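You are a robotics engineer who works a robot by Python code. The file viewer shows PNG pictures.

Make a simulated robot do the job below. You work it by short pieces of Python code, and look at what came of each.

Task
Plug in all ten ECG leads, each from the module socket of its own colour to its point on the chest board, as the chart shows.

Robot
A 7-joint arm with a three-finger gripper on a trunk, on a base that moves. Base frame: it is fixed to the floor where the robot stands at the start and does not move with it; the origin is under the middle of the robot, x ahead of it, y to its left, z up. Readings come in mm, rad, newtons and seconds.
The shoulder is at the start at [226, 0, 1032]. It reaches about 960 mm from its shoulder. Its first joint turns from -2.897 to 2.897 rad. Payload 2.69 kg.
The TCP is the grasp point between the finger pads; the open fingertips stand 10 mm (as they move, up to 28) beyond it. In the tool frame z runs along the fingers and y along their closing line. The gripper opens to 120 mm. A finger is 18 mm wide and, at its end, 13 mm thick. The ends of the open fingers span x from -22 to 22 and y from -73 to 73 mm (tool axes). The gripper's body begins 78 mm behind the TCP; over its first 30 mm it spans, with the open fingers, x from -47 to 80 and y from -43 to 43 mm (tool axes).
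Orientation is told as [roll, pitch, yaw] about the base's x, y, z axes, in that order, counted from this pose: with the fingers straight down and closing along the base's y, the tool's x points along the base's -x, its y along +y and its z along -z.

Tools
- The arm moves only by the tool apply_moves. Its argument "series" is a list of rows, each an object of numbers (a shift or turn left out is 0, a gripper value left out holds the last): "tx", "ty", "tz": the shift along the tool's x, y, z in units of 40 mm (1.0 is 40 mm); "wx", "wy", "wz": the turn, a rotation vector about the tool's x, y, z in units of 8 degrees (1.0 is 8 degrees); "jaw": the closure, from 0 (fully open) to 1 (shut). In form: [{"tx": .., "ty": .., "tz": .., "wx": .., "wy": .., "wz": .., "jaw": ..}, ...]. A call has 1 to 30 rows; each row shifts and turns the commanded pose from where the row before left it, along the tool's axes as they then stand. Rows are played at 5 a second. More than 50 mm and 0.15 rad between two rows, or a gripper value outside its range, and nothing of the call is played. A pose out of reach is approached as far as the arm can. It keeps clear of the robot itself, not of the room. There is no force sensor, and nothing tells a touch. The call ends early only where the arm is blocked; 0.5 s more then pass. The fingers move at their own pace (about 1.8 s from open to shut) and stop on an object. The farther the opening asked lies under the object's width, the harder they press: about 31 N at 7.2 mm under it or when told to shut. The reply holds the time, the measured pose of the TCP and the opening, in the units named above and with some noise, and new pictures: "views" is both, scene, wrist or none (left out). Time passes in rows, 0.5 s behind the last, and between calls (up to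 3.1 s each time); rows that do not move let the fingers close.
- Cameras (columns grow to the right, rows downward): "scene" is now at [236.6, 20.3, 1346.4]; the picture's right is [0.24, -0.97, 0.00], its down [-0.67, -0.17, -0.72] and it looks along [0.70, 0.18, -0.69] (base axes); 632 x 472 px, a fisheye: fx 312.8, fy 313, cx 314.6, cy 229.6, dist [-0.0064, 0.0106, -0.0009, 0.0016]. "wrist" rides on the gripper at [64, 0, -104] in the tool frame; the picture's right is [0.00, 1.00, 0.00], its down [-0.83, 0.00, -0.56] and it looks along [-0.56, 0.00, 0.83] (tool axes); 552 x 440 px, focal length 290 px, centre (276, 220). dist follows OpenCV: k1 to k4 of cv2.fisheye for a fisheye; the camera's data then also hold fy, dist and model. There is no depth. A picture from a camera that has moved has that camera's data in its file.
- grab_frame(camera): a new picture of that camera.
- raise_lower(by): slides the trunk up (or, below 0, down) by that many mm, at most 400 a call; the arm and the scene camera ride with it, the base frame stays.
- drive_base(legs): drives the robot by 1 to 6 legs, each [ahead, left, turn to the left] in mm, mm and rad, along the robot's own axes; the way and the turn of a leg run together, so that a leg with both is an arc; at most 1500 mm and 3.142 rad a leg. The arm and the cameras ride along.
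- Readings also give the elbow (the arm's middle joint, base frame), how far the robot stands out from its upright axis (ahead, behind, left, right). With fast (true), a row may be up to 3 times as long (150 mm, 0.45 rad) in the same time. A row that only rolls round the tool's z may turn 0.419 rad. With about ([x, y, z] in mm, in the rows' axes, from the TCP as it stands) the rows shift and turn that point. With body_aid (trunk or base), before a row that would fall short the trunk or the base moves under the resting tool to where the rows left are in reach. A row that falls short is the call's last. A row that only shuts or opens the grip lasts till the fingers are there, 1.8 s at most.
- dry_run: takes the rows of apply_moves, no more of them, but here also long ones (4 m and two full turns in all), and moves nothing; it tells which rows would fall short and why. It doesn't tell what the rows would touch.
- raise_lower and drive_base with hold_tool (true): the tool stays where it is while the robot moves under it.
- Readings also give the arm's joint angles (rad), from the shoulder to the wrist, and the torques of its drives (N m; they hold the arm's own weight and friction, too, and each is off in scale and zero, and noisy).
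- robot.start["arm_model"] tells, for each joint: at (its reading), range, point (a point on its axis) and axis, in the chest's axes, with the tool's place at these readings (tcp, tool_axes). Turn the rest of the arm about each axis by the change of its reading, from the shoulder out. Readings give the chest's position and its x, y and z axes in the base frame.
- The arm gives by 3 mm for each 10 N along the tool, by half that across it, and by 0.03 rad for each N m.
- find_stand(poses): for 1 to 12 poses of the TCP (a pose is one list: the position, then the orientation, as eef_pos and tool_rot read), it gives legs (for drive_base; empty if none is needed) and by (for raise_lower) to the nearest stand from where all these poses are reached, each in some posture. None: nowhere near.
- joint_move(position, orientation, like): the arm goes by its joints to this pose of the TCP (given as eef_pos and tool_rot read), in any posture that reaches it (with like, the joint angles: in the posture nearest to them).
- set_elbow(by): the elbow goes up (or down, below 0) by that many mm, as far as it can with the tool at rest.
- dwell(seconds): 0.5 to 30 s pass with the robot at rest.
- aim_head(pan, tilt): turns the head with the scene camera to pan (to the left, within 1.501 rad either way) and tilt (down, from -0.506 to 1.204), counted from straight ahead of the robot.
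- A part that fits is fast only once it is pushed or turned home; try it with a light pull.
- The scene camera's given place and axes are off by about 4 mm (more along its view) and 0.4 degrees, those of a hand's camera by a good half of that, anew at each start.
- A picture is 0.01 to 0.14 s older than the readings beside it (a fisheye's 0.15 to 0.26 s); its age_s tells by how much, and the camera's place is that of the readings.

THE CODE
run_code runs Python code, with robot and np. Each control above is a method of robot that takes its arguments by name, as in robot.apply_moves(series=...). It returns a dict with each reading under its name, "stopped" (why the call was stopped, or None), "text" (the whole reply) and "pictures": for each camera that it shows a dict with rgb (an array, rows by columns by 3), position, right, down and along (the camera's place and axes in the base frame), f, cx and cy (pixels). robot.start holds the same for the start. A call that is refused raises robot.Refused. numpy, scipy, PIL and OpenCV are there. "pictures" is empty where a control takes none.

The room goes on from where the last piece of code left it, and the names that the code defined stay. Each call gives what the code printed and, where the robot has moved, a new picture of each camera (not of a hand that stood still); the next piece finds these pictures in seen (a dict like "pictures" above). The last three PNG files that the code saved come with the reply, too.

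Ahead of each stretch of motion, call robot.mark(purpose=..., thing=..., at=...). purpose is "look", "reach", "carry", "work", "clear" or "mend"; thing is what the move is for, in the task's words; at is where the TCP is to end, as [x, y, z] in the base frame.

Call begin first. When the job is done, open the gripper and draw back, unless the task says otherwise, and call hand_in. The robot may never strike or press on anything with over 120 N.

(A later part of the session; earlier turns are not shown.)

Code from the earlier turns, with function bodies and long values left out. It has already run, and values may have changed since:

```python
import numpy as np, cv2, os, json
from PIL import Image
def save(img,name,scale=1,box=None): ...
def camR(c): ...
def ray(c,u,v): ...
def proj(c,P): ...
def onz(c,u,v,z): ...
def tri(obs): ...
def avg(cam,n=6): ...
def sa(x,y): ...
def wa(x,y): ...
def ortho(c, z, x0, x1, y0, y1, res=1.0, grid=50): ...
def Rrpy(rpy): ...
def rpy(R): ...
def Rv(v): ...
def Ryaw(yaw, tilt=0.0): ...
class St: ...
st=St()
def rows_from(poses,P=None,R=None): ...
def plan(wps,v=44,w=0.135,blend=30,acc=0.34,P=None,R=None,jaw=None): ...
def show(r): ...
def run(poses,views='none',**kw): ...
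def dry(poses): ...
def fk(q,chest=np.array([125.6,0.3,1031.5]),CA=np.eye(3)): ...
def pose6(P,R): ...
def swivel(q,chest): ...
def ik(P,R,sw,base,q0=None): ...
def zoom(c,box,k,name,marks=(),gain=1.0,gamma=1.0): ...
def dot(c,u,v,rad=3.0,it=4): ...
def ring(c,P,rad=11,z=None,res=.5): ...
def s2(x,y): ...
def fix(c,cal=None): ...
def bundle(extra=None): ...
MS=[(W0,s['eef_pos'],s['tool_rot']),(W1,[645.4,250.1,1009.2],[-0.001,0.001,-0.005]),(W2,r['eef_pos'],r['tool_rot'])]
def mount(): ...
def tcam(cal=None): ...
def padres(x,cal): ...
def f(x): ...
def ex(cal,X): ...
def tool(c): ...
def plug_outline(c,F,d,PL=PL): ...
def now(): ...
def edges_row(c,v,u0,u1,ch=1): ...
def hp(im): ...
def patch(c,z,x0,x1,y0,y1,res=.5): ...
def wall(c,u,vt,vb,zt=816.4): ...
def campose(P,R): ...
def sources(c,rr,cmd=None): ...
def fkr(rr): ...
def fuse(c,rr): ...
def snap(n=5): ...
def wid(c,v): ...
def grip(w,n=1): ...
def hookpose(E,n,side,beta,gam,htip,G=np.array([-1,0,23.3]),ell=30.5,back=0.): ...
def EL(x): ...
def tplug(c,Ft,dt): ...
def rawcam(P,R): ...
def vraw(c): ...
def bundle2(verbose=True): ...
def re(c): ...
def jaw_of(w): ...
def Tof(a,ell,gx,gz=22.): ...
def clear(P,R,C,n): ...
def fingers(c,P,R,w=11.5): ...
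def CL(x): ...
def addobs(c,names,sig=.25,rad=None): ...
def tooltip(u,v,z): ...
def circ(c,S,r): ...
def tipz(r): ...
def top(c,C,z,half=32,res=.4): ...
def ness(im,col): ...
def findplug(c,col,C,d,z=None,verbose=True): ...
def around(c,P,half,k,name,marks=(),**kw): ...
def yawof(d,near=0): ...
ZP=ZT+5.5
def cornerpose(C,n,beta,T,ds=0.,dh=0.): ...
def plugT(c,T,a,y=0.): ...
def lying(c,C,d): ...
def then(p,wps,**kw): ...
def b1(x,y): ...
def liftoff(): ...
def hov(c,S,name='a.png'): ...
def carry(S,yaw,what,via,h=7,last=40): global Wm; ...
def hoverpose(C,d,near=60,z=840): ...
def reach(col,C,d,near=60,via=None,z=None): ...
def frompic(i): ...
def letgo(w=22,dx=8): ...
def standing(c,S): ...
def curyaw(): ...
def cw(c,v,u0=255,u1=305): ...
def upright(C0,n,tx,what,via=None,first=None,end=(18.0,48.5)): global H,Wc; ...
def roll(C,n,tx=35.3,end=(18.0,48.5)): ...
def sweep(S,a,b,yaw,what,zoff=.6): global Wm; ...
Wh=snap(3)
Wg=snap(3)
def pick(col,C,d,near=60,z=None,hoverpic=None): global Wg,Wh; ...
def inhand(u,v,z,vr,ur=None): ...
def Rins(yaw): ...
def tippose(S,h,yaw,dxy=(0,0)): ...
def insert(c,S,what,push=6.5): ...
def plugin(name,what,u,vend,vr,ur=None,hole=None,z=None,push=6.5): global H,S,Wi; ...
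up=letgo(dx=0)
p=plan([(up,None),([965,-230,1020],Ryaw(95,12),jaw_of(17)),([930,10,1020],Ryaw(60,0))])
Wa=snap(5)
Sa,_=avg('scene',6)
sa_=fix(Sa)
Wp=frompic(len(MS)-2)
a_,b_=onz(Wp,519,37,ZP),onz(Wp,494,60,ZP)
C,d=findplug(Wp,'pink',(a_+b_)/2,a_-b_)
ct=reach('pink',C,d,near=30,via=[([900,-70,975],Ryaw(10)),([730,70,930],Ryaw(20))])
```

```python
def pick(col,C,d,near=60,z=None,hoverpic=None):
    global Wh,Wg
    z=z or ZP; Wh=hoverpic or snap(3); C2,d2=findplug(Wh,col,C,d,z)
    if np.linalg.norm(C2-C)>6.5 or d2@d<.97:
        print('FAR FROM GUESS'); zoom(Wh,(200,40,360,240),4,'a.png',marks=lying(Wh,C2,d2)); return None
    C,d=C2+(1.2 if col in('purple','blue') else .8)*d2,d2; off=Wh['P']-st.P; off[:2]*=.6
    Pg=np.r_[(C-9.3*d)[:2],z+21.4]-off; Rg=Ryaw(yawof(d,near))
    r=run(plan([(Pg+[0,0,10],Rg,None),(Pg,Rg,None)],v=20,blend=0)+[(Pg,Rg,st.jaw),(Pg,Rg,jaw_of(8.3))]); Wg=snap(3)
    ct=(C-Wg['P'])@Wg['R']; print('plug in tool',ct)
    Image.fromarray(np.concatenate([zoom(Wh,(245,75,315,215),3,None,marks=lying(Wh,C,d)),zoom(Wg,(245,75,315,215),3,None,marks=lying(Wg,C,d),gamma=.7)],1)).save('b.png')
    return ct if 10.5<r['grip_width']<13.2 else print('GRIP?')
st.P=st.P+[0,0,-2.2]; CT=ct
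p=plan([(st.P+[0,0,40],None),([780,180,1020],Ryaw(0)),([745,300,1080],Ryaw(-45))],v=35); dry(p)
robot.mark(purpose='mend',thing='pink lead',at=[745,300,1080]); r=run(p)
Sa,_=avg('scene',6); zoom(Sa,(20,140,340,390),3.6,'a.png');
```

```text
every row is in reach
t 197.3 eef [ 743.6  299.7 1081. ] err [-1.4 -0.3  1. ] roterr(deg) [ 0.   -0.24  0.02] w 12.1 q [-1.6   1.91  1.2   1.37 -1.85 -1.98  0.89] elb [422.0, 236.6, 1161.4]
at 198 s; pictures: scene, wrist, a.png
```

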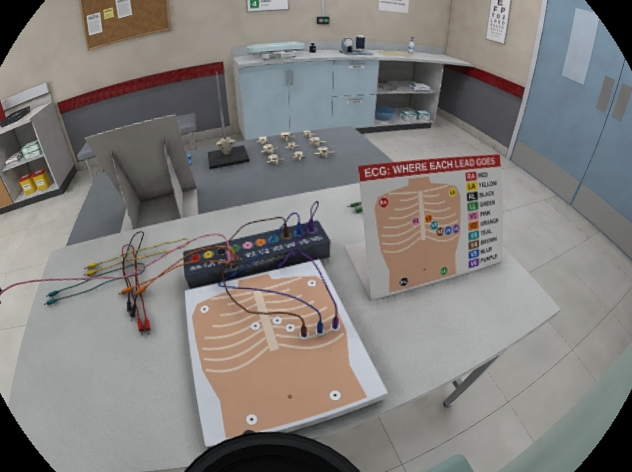

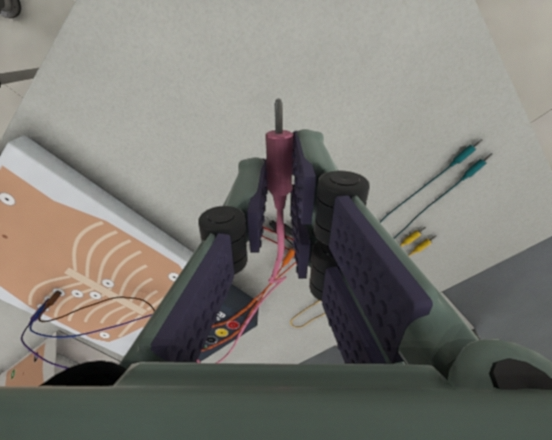

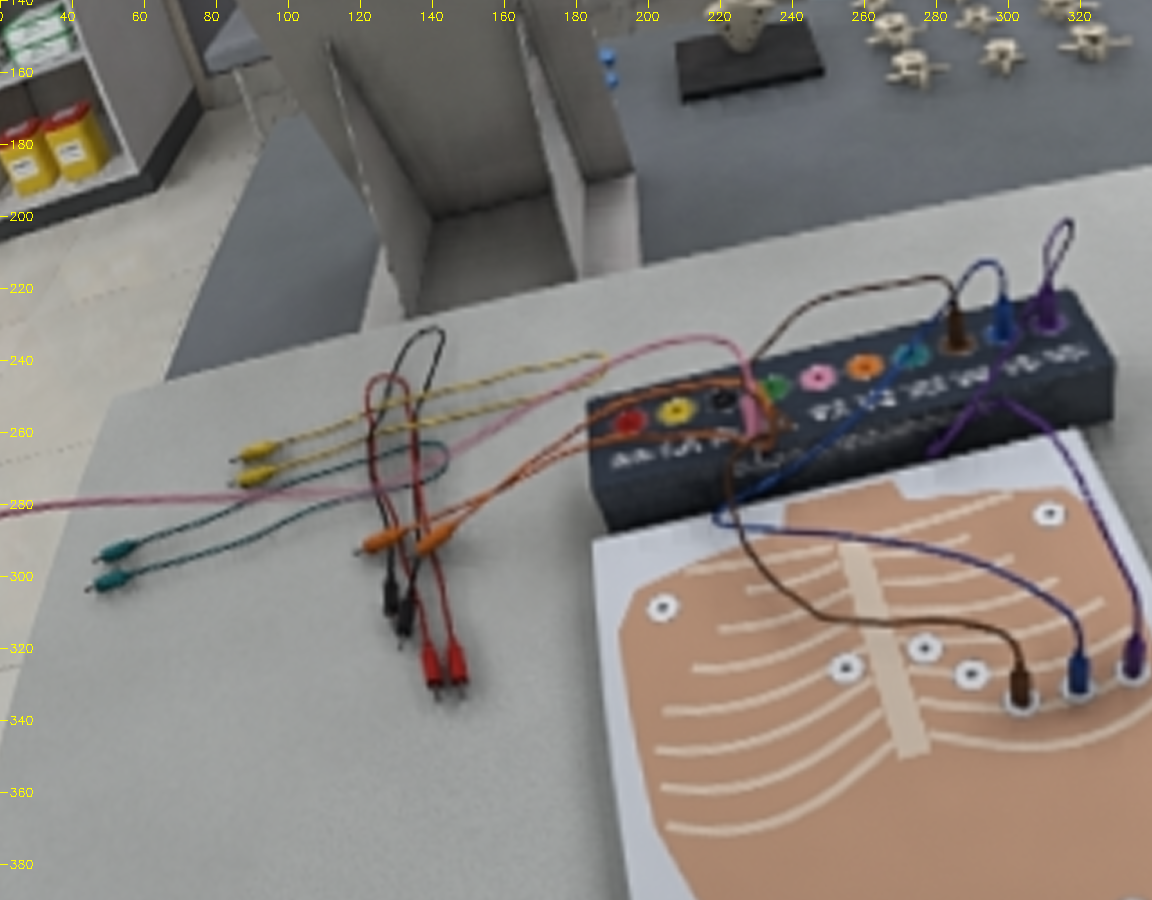

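```python
import inspect
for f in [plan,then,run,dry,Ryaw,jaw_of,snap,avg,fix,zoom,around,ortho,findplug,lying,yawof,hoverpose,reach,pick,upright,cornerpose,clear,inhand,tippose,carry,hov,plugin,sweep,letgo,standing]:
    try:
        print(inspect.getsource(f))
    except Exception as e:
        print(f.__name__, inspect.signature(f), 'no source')
print(st.P, st.jaw, CT)
```

```text
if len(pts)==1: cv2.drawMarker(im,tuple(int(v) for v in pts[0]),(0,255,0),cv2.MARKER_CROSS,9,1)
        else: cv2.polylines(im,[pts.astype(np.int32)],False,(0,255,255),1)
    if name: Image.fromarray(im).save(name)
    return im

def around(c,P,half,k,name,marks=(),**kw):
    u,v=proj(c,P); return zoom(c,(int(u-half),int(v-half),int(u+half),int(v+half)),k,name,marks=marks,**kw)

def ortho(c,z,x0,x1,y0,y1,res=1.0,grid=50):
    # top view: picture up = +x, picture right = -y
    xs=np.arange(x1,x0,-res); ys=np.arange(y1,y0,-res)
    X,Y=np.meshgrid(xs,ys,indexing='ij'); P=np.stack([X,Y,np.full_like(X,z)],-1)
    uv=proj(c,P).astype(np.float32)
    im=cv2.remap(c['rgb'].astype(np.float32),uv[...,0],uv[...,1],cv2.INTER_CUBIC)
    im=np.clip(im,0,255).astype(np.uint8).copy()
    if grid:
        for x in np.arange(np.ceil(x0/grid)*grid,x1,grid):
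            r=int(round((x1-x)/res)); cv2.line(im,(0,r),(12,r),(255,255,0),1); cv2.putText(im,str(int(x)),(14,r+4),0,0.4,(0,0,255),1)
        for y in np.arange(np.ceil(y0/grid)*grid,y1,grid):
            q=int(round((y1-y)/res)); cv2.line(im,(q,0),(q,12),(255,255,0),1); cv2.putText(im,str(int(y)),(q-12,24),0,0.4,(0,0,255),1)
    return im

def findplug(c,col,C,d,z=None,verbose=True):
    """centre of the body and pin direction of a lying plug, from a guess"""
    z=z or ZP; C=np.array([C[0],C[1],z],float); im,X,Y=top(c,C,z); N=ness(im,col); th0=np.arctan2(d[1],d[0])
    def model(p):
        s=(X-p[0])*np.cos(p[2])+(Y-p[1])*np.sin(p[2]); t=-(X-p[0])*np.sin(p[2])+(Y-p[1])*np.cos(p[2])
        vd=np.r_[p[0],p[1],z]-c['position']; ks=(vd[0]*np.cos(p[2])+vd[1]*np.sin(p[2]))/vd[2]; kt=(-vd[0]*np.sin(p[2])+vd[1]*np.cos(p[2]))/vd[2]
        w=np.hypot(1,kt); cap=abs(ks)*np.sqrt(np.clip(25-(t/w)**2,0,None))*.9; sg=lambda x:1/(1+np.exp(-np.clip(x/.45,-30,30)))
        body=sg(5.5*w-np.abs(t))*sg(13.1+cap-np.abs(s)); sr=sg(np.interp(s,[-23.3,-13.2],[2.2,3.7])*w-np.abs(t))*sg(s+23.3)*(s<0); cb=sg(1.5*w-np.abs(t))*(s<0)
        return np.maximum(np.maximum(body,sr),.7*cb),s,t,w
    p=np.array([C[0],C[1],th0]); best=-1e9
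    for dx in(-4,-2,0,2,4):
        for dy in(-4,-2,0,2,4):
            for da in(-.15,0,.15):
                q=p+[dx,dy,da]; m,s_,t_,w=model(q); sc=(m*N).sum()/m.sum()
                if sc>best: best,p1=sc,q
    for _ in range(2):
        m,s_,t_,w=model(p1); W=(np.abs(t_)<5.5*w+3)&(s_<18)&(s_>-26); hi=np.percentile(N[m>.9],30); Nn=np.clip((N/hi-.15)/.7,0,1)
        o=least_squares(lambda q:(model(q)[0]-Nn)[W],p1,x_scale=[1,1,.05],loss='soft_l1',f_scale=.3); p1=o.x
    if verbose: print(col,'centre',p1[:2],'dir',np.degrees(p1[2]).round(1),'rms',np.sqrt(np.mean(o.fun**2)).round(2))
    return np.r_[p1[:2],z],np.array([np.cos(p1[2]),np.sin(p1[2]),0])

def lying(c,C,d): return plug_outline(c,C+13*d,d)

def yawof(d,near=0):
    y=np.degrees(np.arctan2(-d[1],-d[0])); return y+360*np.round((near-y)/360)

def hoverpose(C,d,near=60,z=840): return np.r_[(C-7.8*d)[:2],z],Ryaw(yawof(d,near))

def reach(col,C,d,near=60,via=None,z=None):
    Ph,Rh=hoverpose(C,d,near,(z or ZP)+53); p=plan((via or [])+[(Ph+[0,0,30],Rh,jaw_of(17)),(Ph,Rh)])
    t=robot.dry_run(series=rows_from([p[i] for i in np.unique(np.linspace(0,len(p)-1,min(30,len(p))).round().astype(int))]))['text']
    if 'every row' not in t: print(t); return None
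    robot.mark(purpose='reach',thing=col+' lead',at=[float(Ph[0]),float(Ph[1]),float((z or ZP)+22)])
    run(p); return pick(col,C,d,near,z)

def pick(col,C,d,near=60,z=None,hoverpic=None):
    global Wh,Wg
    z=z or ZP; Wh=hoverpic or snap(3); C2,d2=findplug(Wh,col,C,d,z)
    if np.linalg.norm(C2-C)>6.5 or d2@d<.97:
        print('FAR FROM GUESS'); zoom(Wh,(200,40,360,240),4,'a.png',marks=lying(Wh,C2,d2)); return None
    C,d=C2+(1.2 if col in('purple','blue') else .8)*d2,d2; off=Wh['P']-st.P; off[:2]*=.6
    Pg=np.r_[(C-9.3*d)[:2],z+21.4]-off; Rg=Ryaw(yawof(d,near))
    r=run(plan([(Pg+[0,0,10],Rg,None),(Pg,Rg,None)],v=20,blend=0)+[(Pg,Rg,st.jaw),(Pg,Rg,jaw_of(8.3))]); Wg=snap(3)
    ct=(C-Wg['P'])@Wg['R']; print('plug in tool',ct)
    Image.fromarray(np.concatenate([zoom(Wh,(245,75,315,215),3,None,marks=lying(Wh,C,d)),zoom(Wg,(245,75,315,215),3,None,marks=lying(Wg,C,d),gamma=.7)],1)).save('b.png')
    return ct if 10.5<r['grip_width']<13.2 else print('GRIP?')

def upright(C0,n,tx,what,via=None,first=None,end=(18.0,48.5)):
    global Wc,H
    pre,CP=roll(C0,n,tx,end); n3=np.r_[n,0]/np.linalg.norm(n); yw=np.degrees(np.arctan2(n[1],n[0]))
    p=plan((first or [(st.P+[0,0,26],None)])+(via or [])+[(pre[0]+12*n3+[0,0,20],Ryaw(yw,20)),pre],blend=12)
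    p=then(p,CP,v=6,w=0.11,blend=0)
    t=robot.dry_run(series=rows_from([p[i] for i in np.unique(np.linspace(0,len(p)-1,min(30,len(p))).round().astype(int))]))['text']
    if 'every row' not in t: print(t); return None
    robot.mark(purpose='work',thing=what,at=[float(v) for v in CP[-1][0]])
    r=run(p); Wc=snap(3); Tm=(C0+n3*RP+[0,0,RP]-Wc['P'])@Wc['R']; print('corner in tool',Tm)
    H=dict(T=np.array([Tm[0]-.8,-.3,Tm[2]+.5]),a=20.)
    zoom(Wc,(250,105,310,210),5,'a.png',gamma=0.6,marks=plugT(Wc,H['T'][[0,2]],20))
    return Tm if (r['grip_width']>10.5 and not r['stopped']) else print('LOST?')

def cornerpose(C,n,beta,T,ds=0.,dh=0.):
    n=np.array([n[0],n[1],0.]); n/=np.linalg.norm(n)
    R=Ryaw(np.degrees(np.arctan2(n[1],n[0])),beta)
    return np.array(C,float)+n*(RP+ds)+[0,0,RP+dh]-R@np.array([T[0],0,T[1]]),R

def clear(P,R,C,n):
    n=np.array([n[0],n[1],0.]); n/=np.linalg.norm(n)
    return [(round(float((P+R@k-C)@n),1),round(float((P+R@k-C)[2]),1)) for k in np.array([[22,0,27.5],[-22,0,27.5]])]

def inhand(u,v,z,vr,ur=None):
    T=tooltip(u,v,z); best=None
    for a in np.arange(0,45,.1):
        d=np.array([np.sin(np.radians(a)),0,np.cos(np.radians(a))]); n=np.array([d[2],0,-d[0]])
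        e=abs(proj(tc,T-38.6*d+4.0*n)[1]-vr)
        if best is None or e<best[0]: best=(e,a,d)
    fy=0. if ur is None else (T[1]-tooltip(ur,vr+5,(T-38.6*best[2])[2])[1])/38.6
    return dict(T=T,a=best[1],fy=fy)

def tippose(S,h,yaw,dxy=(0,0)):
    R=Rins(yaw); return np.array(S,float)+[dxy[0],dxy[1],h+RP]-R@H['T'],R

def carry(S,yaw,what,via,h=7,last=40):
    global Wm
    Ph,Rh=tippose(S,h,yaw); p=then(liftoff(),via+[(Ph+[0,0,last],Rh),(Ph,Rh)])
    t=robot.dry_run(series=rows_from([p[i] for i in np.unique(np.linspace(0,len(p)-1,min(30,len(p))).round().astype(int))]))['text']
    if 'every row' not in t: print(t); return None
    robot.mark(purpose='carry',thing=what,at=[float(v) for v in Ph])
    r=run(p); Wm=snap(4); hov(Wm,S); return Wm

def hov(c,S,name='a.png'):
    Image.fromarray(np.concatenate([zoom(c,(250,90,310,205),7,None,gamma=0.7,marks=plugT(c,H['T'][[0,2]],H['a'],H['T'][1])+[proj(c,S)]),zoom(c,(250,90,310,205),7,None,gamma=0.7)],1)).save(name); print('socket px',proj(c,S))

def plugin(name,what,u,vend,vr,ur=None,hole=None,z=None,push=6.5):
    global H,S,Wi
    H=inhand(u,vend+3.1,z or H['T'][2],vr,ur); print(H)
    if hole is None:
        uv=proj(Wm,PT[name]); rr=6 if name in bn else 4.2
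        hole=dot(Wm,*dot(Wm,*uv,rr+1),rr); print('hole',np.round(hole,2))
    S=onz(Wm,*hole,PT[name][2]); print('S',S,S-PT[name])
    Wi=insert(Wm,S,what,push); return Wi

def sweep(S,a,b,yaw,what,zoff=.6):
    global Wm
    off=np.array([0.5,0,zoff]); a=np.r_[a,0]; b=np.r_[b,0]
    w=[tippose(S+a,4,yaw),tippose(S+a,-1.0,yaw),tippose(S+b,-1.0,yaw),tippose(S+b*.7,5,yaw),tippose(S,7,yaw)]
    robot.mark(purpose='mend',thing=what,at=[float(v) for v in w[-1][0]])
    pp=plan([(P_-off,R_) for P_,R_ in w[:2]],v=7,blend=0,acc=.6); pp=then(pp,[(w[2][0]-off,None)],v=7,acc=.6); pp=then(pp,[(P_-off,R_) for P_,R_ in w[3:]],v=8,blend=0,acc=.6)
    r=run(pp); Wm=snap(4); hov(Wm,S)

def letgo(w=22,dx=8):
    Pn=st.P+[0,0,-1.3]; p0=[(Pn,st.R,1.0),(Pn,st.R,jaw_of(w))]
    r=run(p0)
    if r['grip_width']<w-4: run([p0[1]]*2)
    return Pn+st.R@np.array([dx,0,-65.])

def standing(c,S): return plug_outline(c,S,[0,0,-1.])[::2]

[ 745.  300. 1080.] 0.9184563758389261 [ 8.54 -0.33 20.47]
at 198 s; pictures: none, as the robot has not moved
```

```python
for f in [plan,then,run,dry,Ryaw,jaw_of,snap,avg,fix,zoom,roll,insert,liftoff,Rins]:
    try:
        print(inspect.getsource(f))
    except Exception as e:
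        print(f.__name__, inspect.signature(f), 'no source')
Sx=fix(avg('scene',6))
Image.fromarray(cv2.resize(Sx['rgb'].astype(np.uint8),None,fx=2,fy=2,interpolation=cv2.INTER_CUBIC)).save('a.png')
around(Sx,np.array([945,-110,842.]),50,10,'b.png')
```

```text
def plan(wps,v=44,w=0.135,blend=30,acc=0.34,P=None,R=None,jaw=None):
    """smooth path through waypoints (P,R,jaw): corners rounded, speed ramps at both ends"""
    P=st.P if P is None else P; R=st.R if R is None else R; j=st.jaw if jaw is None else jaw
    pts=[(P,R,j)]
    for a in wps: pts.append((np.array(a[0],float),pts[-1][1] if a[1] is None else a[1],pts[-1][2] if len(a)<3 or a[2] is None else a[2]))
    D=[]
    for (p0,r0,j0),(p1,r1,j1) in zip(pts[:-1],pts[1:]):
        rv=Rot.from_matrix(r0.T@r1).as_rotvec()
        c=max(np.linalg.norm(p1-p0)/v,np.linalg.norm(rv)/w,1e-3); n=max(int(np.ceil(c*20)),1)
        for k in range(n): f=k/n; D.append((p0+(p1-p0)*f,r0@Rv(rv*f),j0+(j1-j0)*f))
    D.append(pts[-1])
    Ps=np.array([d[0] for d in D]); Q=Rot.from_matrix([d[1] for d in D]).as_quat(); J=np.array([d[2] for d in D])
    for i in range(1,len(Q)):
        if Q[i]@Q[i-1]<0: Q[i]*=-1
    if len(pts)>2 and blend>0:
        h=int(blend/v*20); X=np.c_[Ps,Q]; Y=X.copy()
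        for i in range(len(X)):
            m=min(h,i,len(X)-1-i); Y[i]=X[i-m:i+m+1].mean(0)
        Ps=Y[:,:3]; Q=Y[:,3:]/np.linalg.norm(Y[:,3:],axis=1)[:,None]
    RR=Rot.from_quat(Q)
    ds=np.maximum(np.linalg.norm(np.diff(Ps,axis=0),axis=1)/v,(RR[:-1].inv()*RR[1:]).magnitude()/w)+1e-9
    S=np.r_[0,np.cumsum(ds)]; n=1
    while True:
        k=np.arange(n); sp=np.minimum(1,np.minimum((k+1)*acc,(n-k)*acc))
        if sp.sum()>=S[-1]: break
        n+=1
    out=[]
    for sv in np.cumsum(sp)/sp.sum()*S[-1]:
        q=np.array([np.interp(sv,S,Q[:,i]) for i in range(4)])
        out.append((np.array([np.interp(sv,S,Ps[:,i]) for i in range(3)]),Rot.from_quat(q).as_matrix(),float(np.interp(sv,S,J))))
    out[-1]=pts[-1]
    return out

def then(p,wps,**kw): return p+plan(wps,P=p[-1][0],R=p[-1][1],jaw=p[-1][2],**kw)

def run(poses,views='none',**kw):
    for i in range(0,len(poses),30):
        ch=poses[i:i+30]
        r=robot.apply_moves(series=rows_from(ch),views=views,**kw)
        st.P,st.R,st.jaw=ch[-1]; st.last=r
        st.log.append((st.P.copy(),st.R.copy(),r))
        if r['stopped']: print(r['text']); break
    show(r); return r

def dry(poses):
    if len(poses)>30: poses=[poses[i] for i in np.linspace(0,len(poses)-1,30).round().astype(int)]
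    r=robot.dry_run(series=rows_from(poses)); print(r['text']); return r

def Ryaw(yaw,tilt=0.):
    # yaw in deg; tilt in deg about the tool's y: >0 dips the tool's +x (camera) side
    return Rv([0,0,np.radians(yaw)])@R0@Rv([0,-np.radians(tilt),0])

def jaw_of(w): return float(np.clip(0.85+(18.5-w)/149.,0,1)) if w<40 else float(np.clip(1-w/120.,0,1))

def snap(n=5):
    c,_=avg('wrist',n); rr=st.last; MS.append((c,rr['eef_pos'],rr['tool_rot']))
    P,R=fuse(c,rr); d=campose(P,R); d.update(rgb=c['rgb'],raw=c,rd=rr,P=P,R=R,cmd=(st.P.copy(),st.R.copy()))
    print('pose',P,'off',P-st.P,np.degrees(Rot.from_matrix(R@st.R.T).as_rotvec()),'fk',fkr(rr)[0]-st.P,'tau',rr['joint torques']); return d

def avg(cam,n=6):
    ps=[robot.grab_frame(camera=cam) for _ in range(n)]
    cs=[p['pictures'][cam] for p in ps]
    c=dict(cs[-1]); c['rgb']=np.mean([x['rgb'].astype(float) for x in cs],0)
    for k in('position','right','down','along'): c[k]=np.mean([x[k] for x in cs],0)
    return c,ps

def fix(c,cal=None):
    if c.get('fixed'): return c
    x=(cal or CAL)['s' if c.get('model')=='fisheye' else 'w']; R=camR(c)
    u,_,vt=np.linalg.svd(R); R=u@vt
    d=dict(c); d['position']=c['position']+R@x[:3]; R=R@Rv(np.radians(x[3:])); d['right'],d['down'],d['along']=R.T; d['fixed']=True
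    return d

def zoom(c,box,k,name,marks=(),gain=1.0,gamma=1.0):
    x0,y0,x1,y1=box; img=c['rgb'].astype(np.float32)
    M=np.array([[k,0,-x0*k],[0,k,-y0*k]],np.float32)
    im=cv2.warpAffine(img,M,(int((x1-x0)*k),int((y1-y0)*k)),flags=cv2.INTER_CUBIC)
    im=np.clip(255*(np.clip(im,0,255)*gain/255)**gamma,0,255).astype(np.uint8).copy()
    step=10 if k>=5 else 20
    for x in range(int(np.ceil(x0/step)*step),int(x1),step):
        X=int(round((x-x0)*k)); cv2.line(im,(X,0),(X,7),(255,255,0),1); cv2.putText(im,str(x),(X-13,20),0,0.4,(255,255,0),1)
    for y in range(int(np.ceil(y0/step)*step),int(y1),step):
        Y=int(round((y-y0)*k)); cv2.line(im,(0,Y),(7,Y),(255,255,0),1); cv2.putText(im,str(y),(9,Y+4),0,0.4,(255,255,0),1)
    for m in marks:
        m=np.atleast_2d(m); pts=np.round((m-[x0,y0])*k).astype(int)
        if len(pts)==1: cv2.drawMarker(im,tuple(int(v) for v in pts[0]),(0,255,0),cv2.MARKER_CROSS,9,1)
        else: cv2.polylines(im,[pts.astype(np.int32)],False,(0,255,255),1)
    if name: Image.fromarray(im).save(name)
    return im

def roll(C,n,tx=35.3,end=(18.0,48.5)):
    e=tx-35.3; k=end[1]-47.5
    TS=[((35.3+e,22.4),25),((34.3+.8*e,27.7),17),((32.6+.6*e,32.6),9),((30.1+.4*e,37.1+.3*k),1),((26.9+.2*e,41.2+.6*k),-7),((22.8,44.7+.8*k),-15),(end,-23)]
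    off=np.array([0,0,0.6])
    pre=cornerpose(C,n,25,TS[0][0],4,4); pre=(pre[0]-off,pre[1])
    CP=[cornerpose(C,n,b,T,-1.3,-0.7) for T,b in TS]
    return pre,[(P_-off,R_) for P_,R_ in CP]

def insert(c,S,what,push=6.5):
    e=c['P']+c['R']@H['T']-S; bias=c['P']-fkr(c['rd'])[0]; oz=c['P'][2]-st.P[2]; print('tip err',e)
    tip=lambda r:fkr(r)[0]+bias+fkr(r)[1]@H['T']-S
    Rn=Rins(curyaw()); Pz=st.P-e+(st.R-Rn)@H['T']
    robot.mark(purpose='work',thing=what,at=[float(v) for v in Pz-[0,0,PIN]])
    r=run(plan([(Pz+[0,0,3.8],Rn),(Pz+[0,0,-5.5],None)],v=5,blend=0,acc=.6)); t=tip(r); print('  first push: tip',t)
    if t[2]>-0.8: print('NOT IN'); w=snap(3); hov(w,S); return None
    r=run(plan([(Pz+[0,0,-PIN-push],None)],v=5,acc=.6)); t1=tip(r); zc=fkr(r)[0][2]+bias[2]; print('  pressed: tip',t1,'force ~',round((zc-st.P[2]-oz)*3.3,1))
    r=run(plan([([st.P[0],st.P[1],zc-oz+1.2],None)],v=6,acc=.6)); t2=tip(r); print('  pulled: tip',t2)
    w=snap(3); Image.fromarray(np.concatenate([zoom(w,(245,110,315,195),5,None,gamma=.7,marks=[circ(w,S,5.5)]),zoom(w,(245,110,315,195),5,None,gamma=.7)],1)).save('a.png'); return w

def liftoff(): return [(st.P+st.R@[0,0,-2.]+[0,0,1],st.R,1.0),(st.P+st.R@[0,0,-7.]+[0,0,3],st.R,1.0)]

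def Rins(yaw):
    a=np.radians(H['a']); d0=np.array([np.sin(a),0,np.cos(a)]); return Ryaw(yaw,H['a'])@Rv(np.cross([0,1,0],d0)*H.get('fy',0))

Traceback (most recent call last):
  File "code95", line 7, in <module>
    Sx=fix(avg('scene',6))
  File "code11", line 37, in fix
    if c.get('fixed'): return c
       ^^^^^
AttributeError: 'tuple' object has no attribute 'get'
at 198 s; pictures: none, as the robot has not moved
```

```python
def scene(n=6): return fix(avg('scene',n)[0])
Sx=scene()
Image.fromarray(cv2.resize(Sx['rgb'].astype(np.uint8),None,fx=2,fy=2,interpolation=cv2.INTER_CUBIC)).save('a.png')
around(Sx,np.array([945,-110,842.]),50,10,'b.png')
W=snap(3); Image.fromarray(cv2.resize(W['rgb'].astype(np.uint8),None,fx=2,fy=2,interpolation=cv2.INTER_CUBIC)).save('c.png')
```

```text
pose [ 744.3   299.81 1081.6 ] off [-0.7  -0.19  1.6 ] [ 0.06 -0.25  0.  ] fk [-0.64  0.03  2.02] tau [-0.73, 20.56, -9.64, -1.7, 0.14, 0.08, -0.16]
at 198 s; pictures: a.png, b.png, c.png
```

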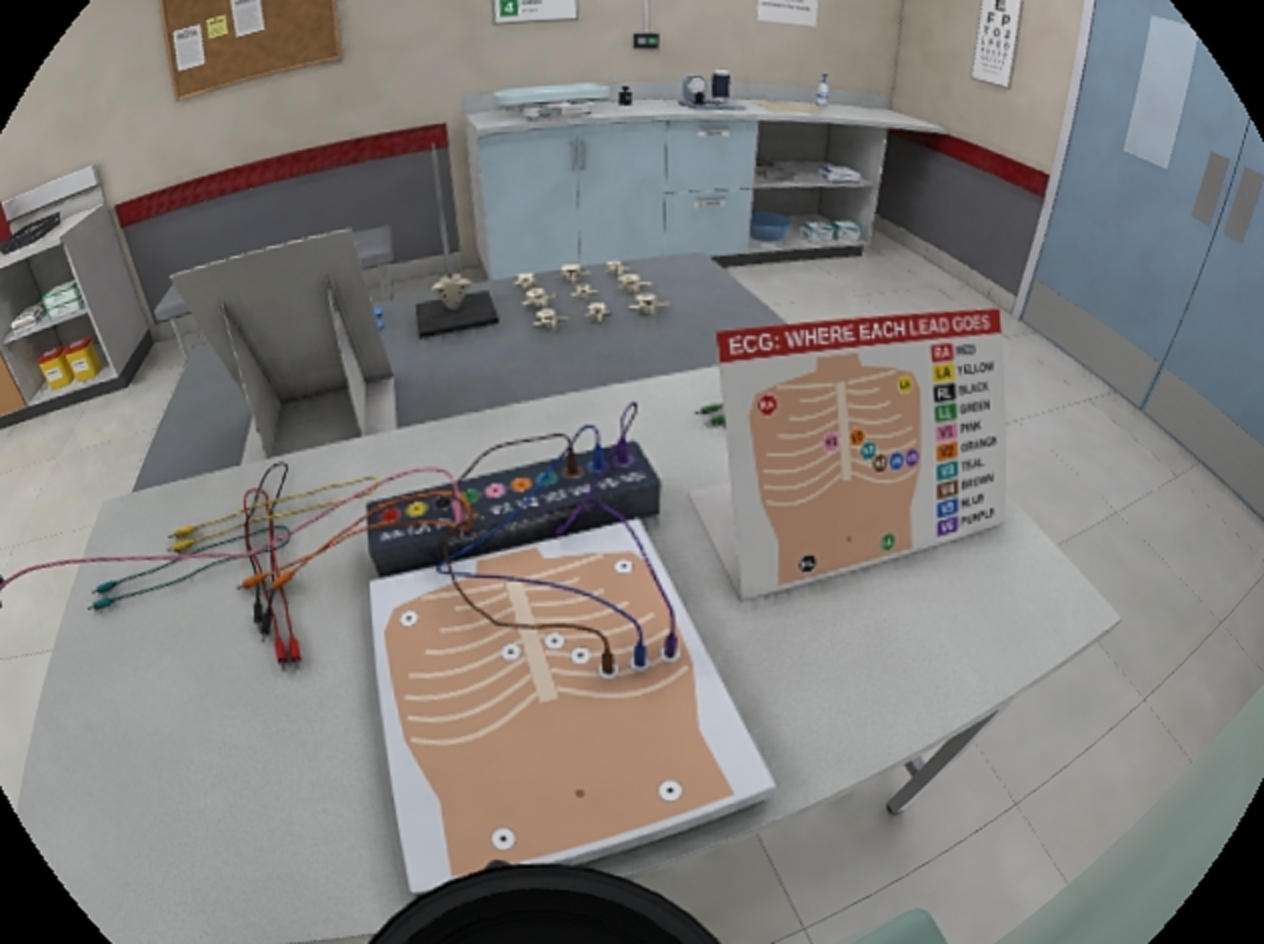

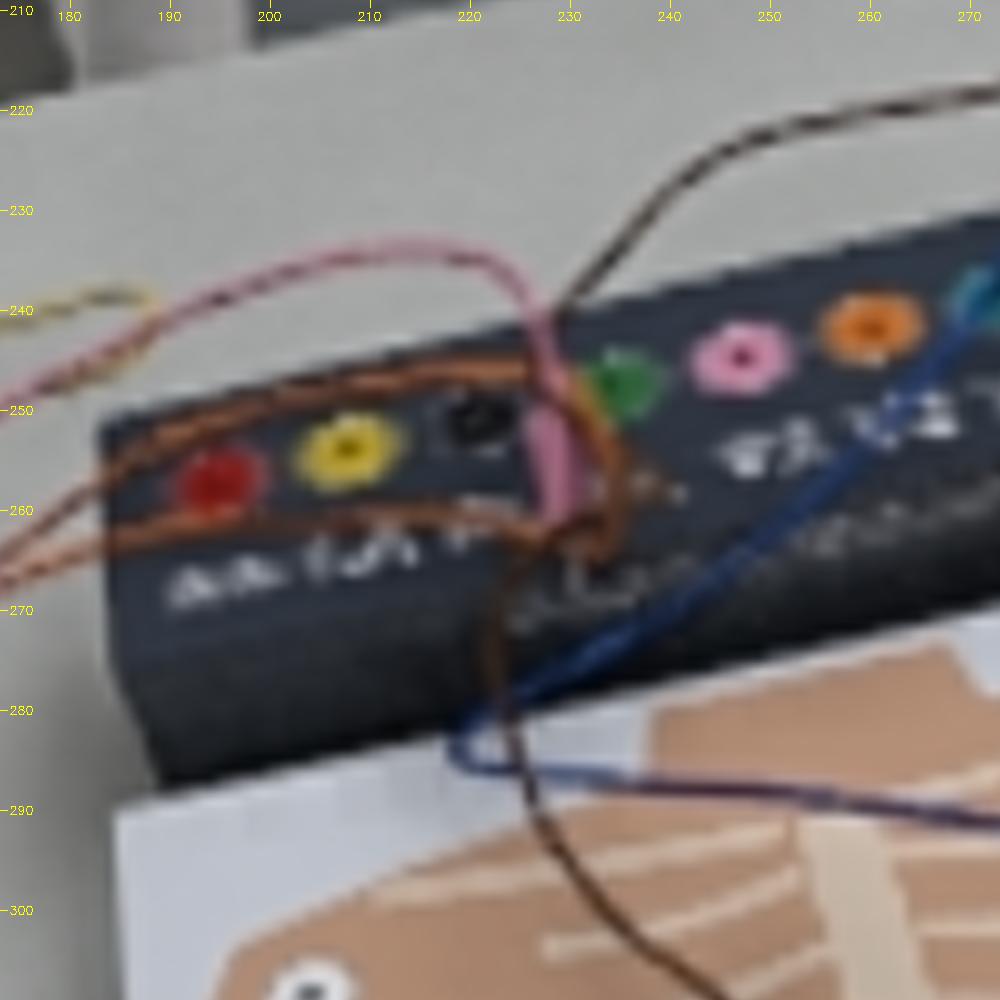

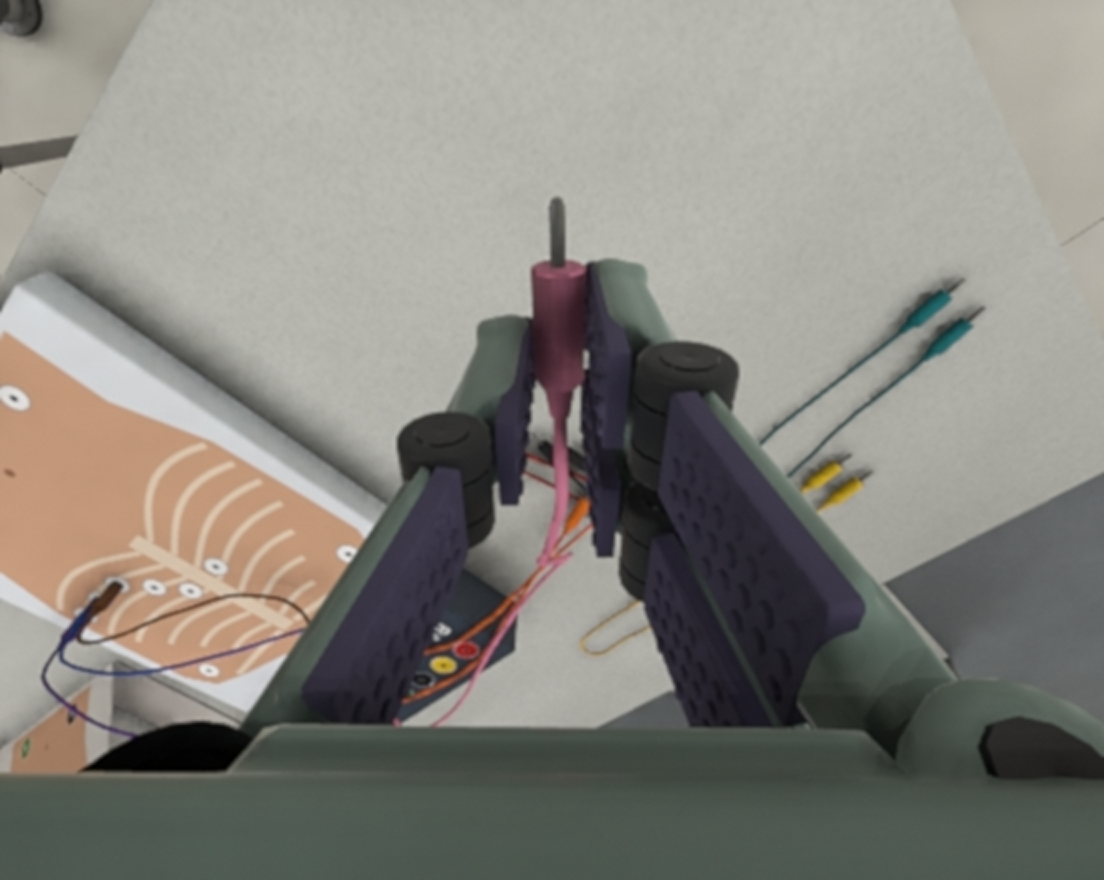

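```python
p=plan([([675,335,1220],Ryaw(-50))],v=30)
r=dry(p)
if 'every row' in r['text']:
    robot.mark(purpose='mend',thing='pink lead',at=[675,335,1220])
    run(p)
    Sx=scene()
    Image.fromarray(cv2.resize(Sx['rgb'].astype(np.uint8),None,fx=2,fy=2,interpolation=cv2.INTER_CUBIC)).save('a.png')
    around(Sx,np.array([945,-110,842.]),70,7,'b.png')
```

```text
would fall short: row 3, 4, 5, 6, 7, 8 (row 3: the arm would meet the robot's body; short by 21.0 mm and 0.017 rad; no clear posture reaches the last pose from here; it does with the tool turned by [0.192, 0.175, 0.0] rad about the base axes; with body_aid the robot looks for a place from which the rows are in reach)
at 198 s; pictures: scene, wrist
```

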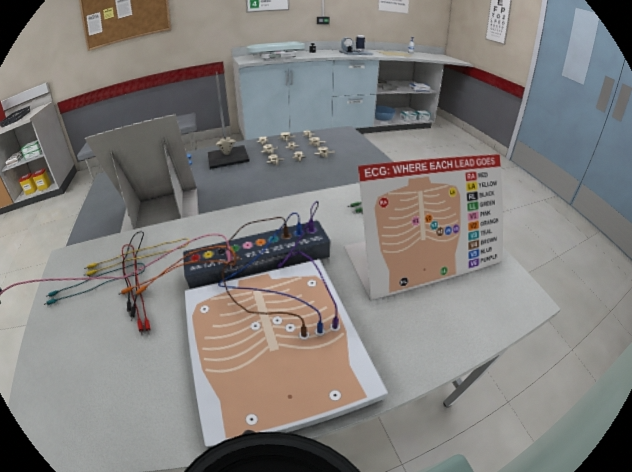

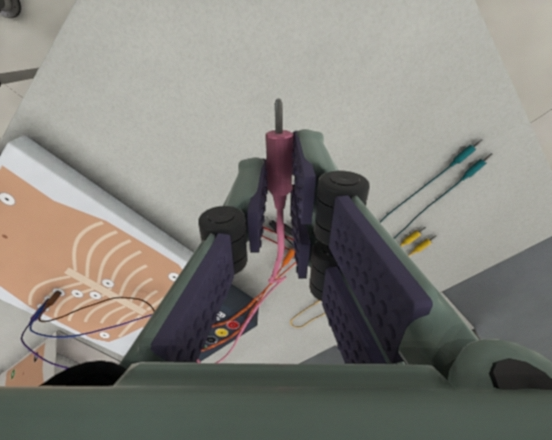

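```python
p=plan([([670,405,1080],Ryaw(-55))],v=30)
r=dry(p)
if 'every row' in r['text']:
    robot.mark(purpose='mend',thing='pink lead',at=[670,405,1080])
    run(p)
    Sx=scene()
    Image.fromarray(cv2.resize(Sx['rgb'].astype(np.uint8),None,fx=2,fy=2,interpolation=cv2.INTER_CUBIC)).save('a.png')
    around(Sx,np.array([945,-110,842.]),70,7,'b.png')
```

```text
every row is in reach
t 200.1 eef [ 668.7  403.9 1082. ] err [-1.3 -1.1  2. ] roterr(deg) [ 0.08 -0.22 -0.  ] w 12.1 q [-1.71  1.93  1.26  1.16 -1.8  -1.97  1.4 ] elb [388.6, 232.7, 1167.1]
at 201 s; pictures: scene, wrist, a.png, b.png
```

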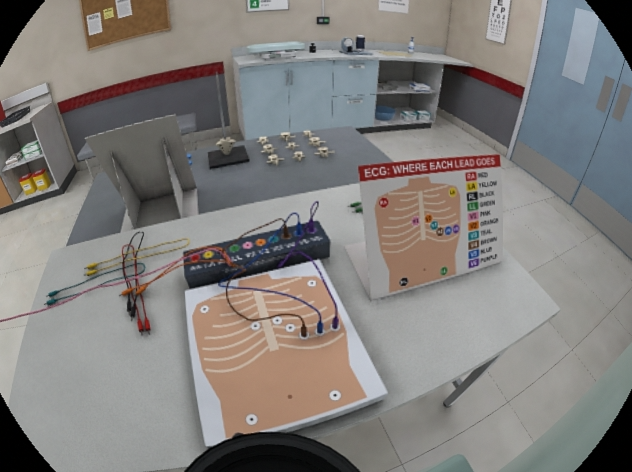

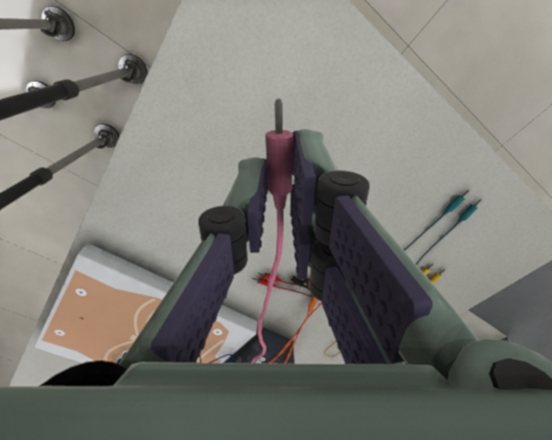

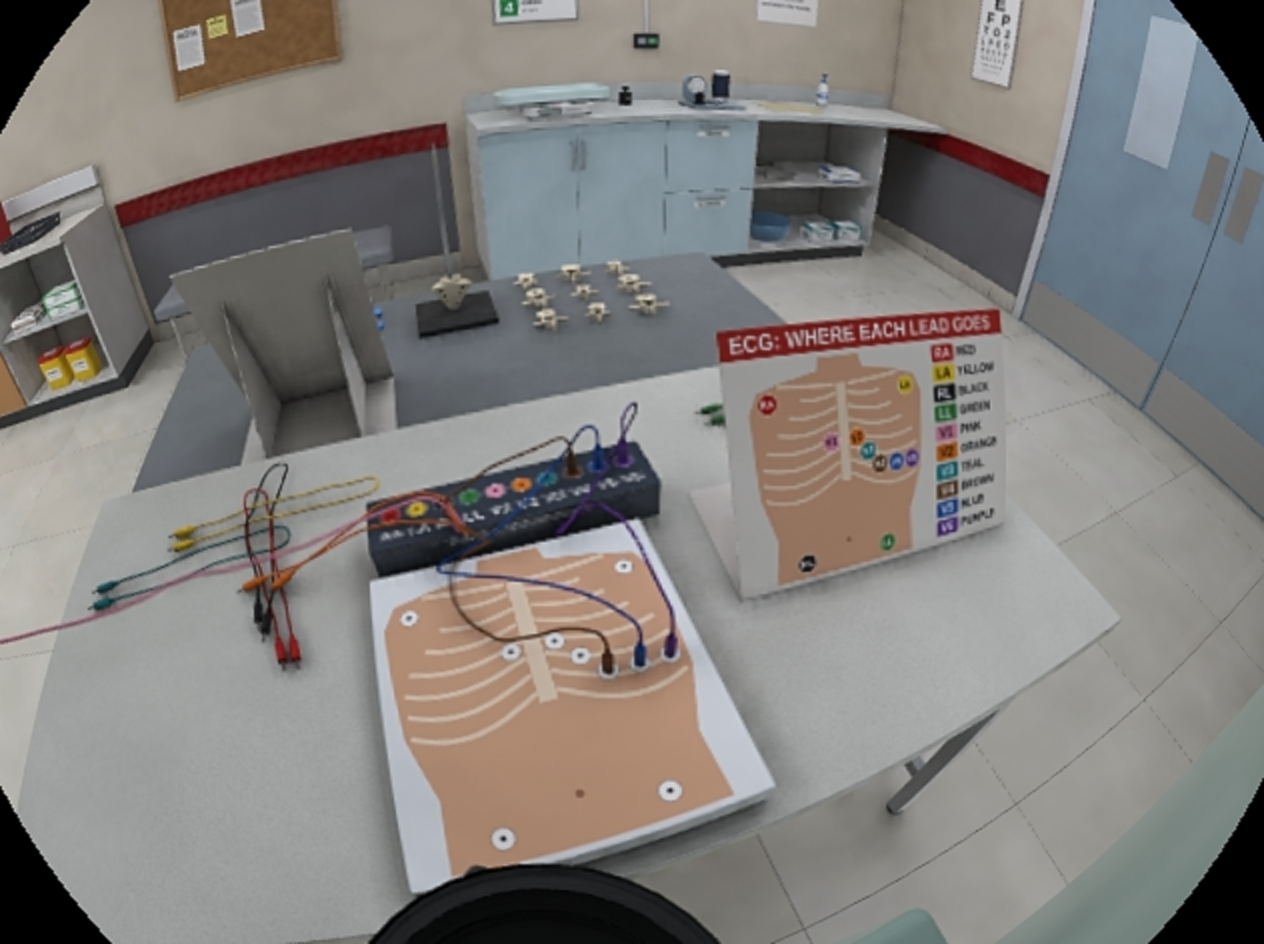

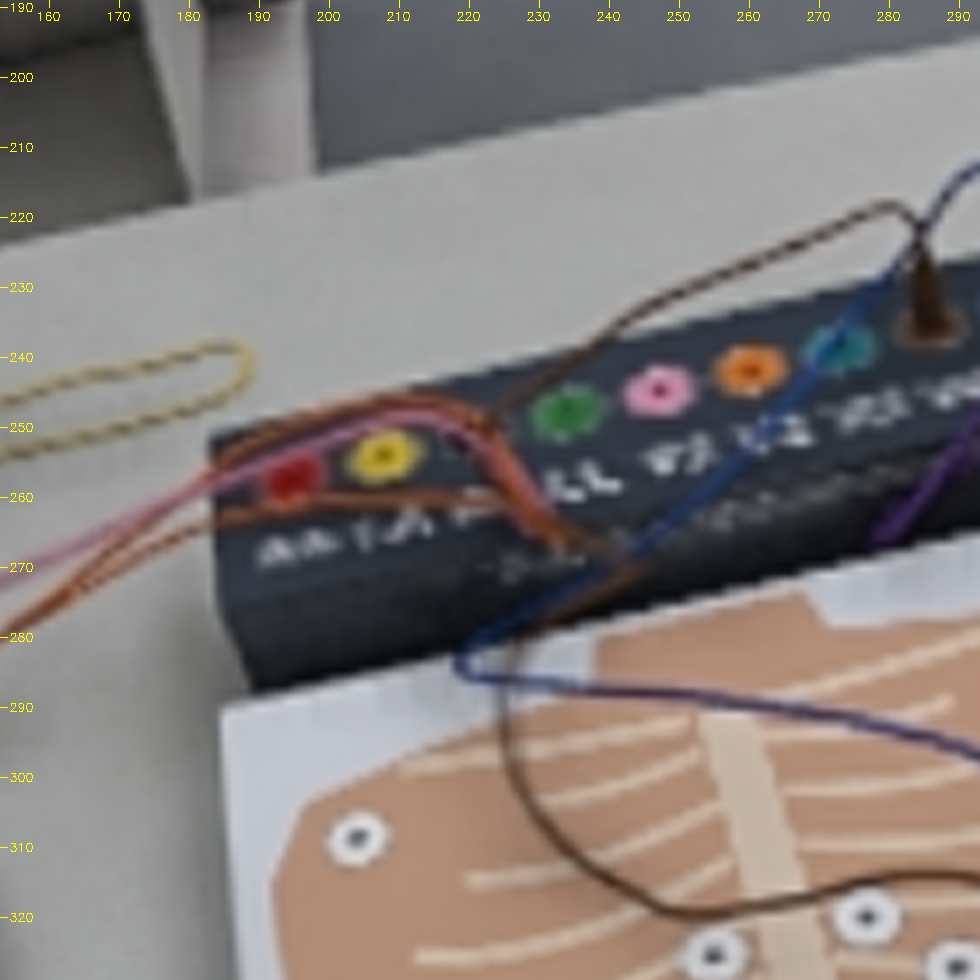

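```python
p=plan([([645,455,1085],Ryaw(-55))],v=14)
r=dry(p)
if 'every row' in r['text']:
    robot.mark(purpose='mend',thing='pink lead',at=[645,455,1085])
    run(p)
    Sx=scene()
    Image.fromarray(cv2.resize(Sx['rgb'].astype(np.uint8),None,fx=2,fy=2,interpolation=cv2.INTER_CUBIC)).save('a.png')
    around(Sx,np.array([945,-110,842.]),70,7,'b.png')
```

```text
every row is in reach
t 205.6 eef [ 644.6  453.8 1087.9] err [-0.4 -1.2  2.9] roterr(deg) [ 0.02 -0.13 -0.  ] w 12.1 q [-1.67  1.94  1.32  0.94 -1.74 -1.98  1.6 ] elb [401.1, 232.1, 1168.1]
at 206 s; pictures: scene, wrist, a.png, b.png
```

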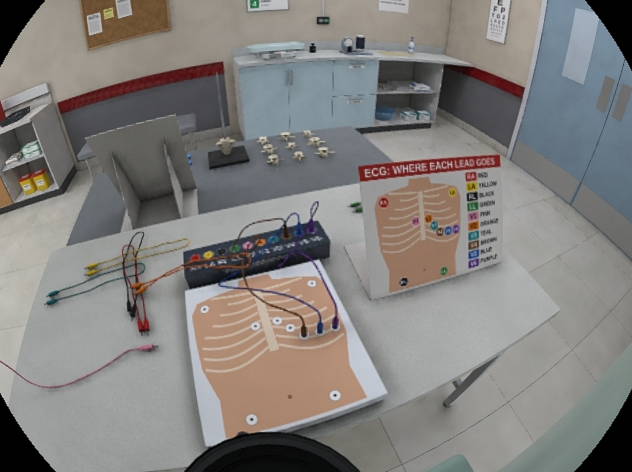

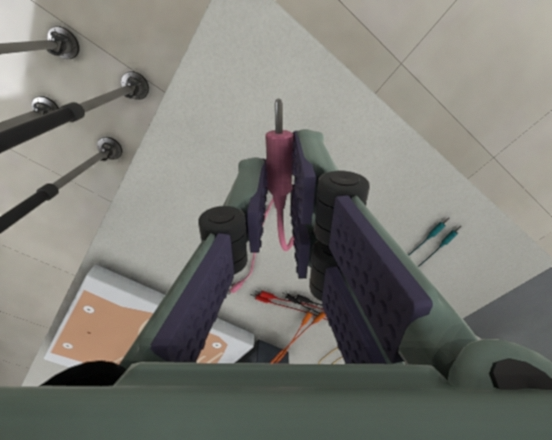

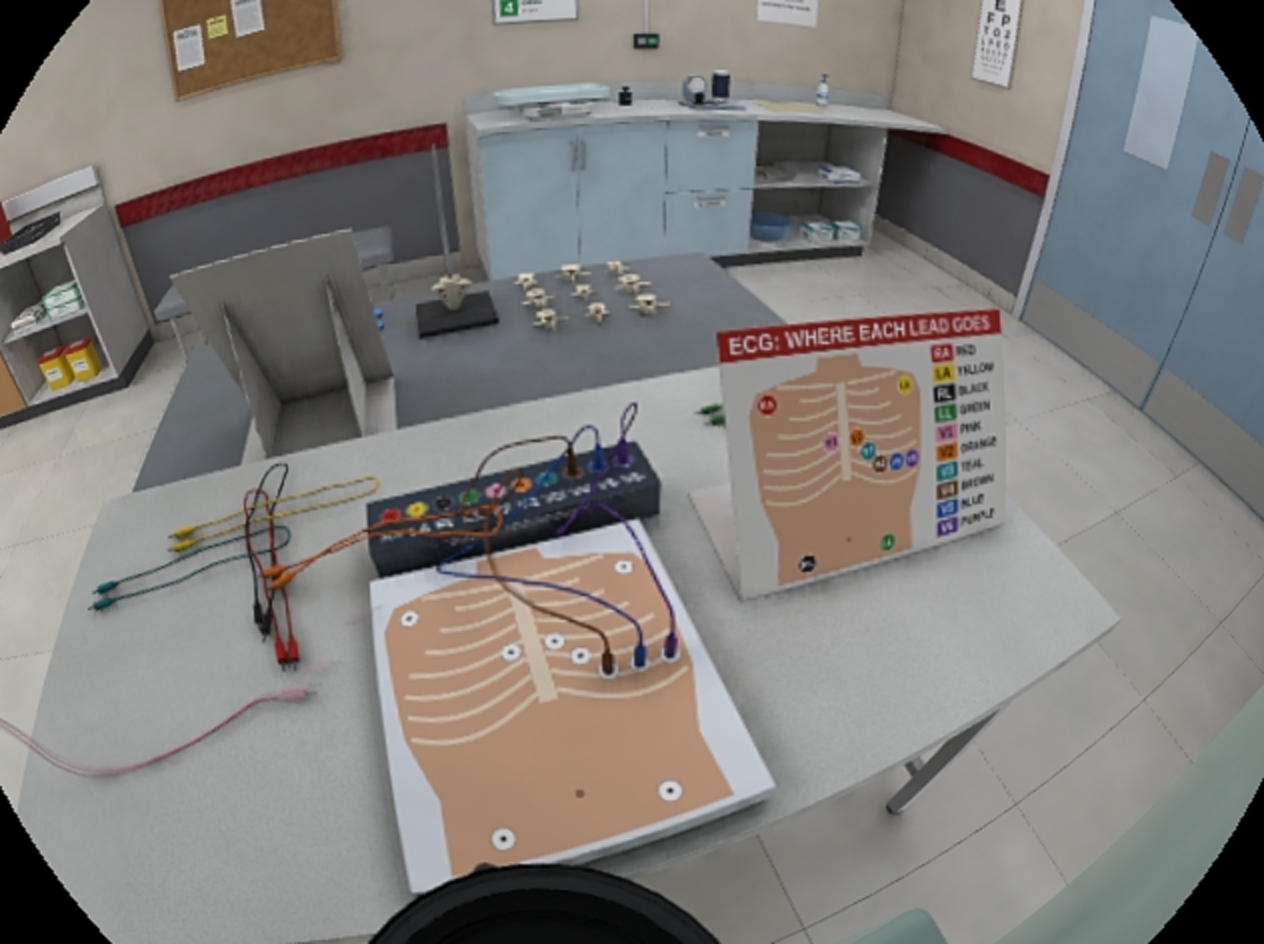

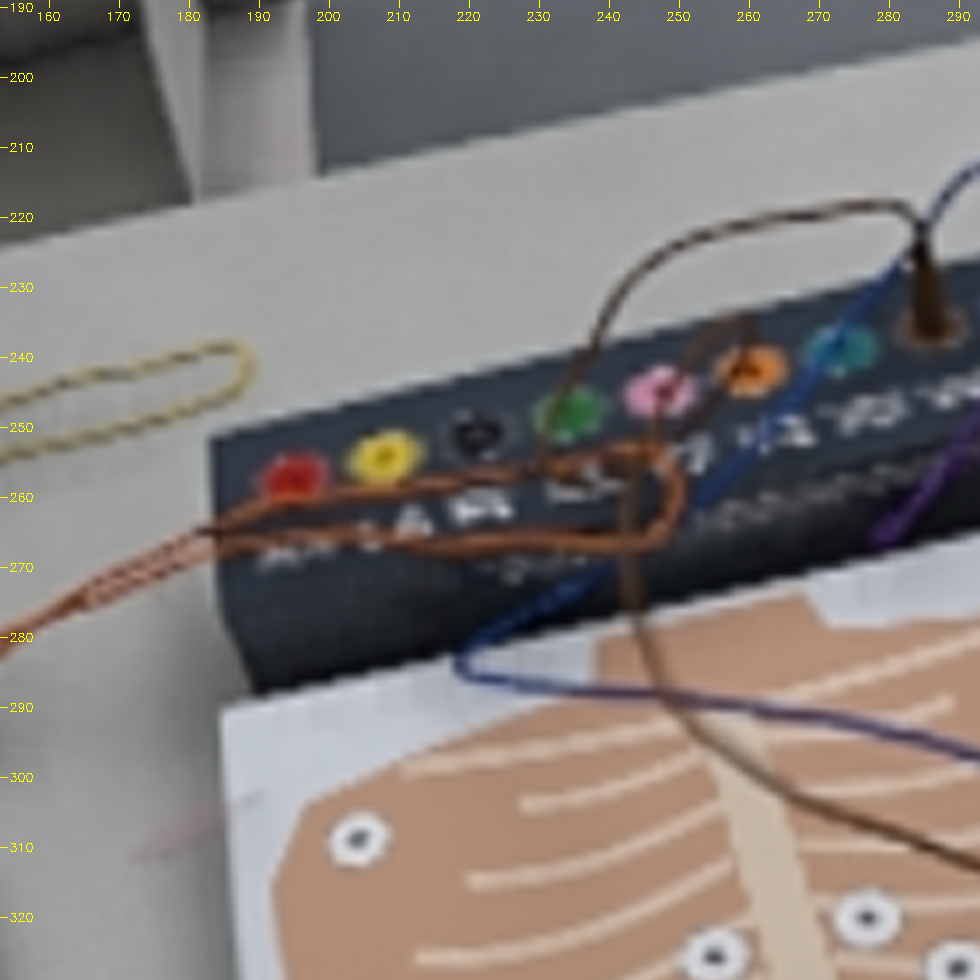

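```python
Sx=scene()
Image.fromarray(ortho(Sx,ZP,560,1130,-30,520,res=0.6)).save('a.png')
Image.fromarray(ortho(Sx,818,640,1030,-380,30,res=0.42)).save('b.png')
W=snap(3); zoom(W,(245,75,315,215),5,'c.png',marks=plug_outline(W,W['P']+W['R']@(CT+[13,0,0]),W['R'][:,0]),gamma=.7)
```

```text
pose [ 644.49  453.79 1086.59] off [-0.51 -1.21  1.59] [ 0.06 -0.22  0.02] fk [-0.51 -1.01  0.77] tau [-0.86, 24.87, -7.98, -0.54, 0.12, 0.13, -0.18]
at 207 s; pictures: a.png, b.png, c.png
```

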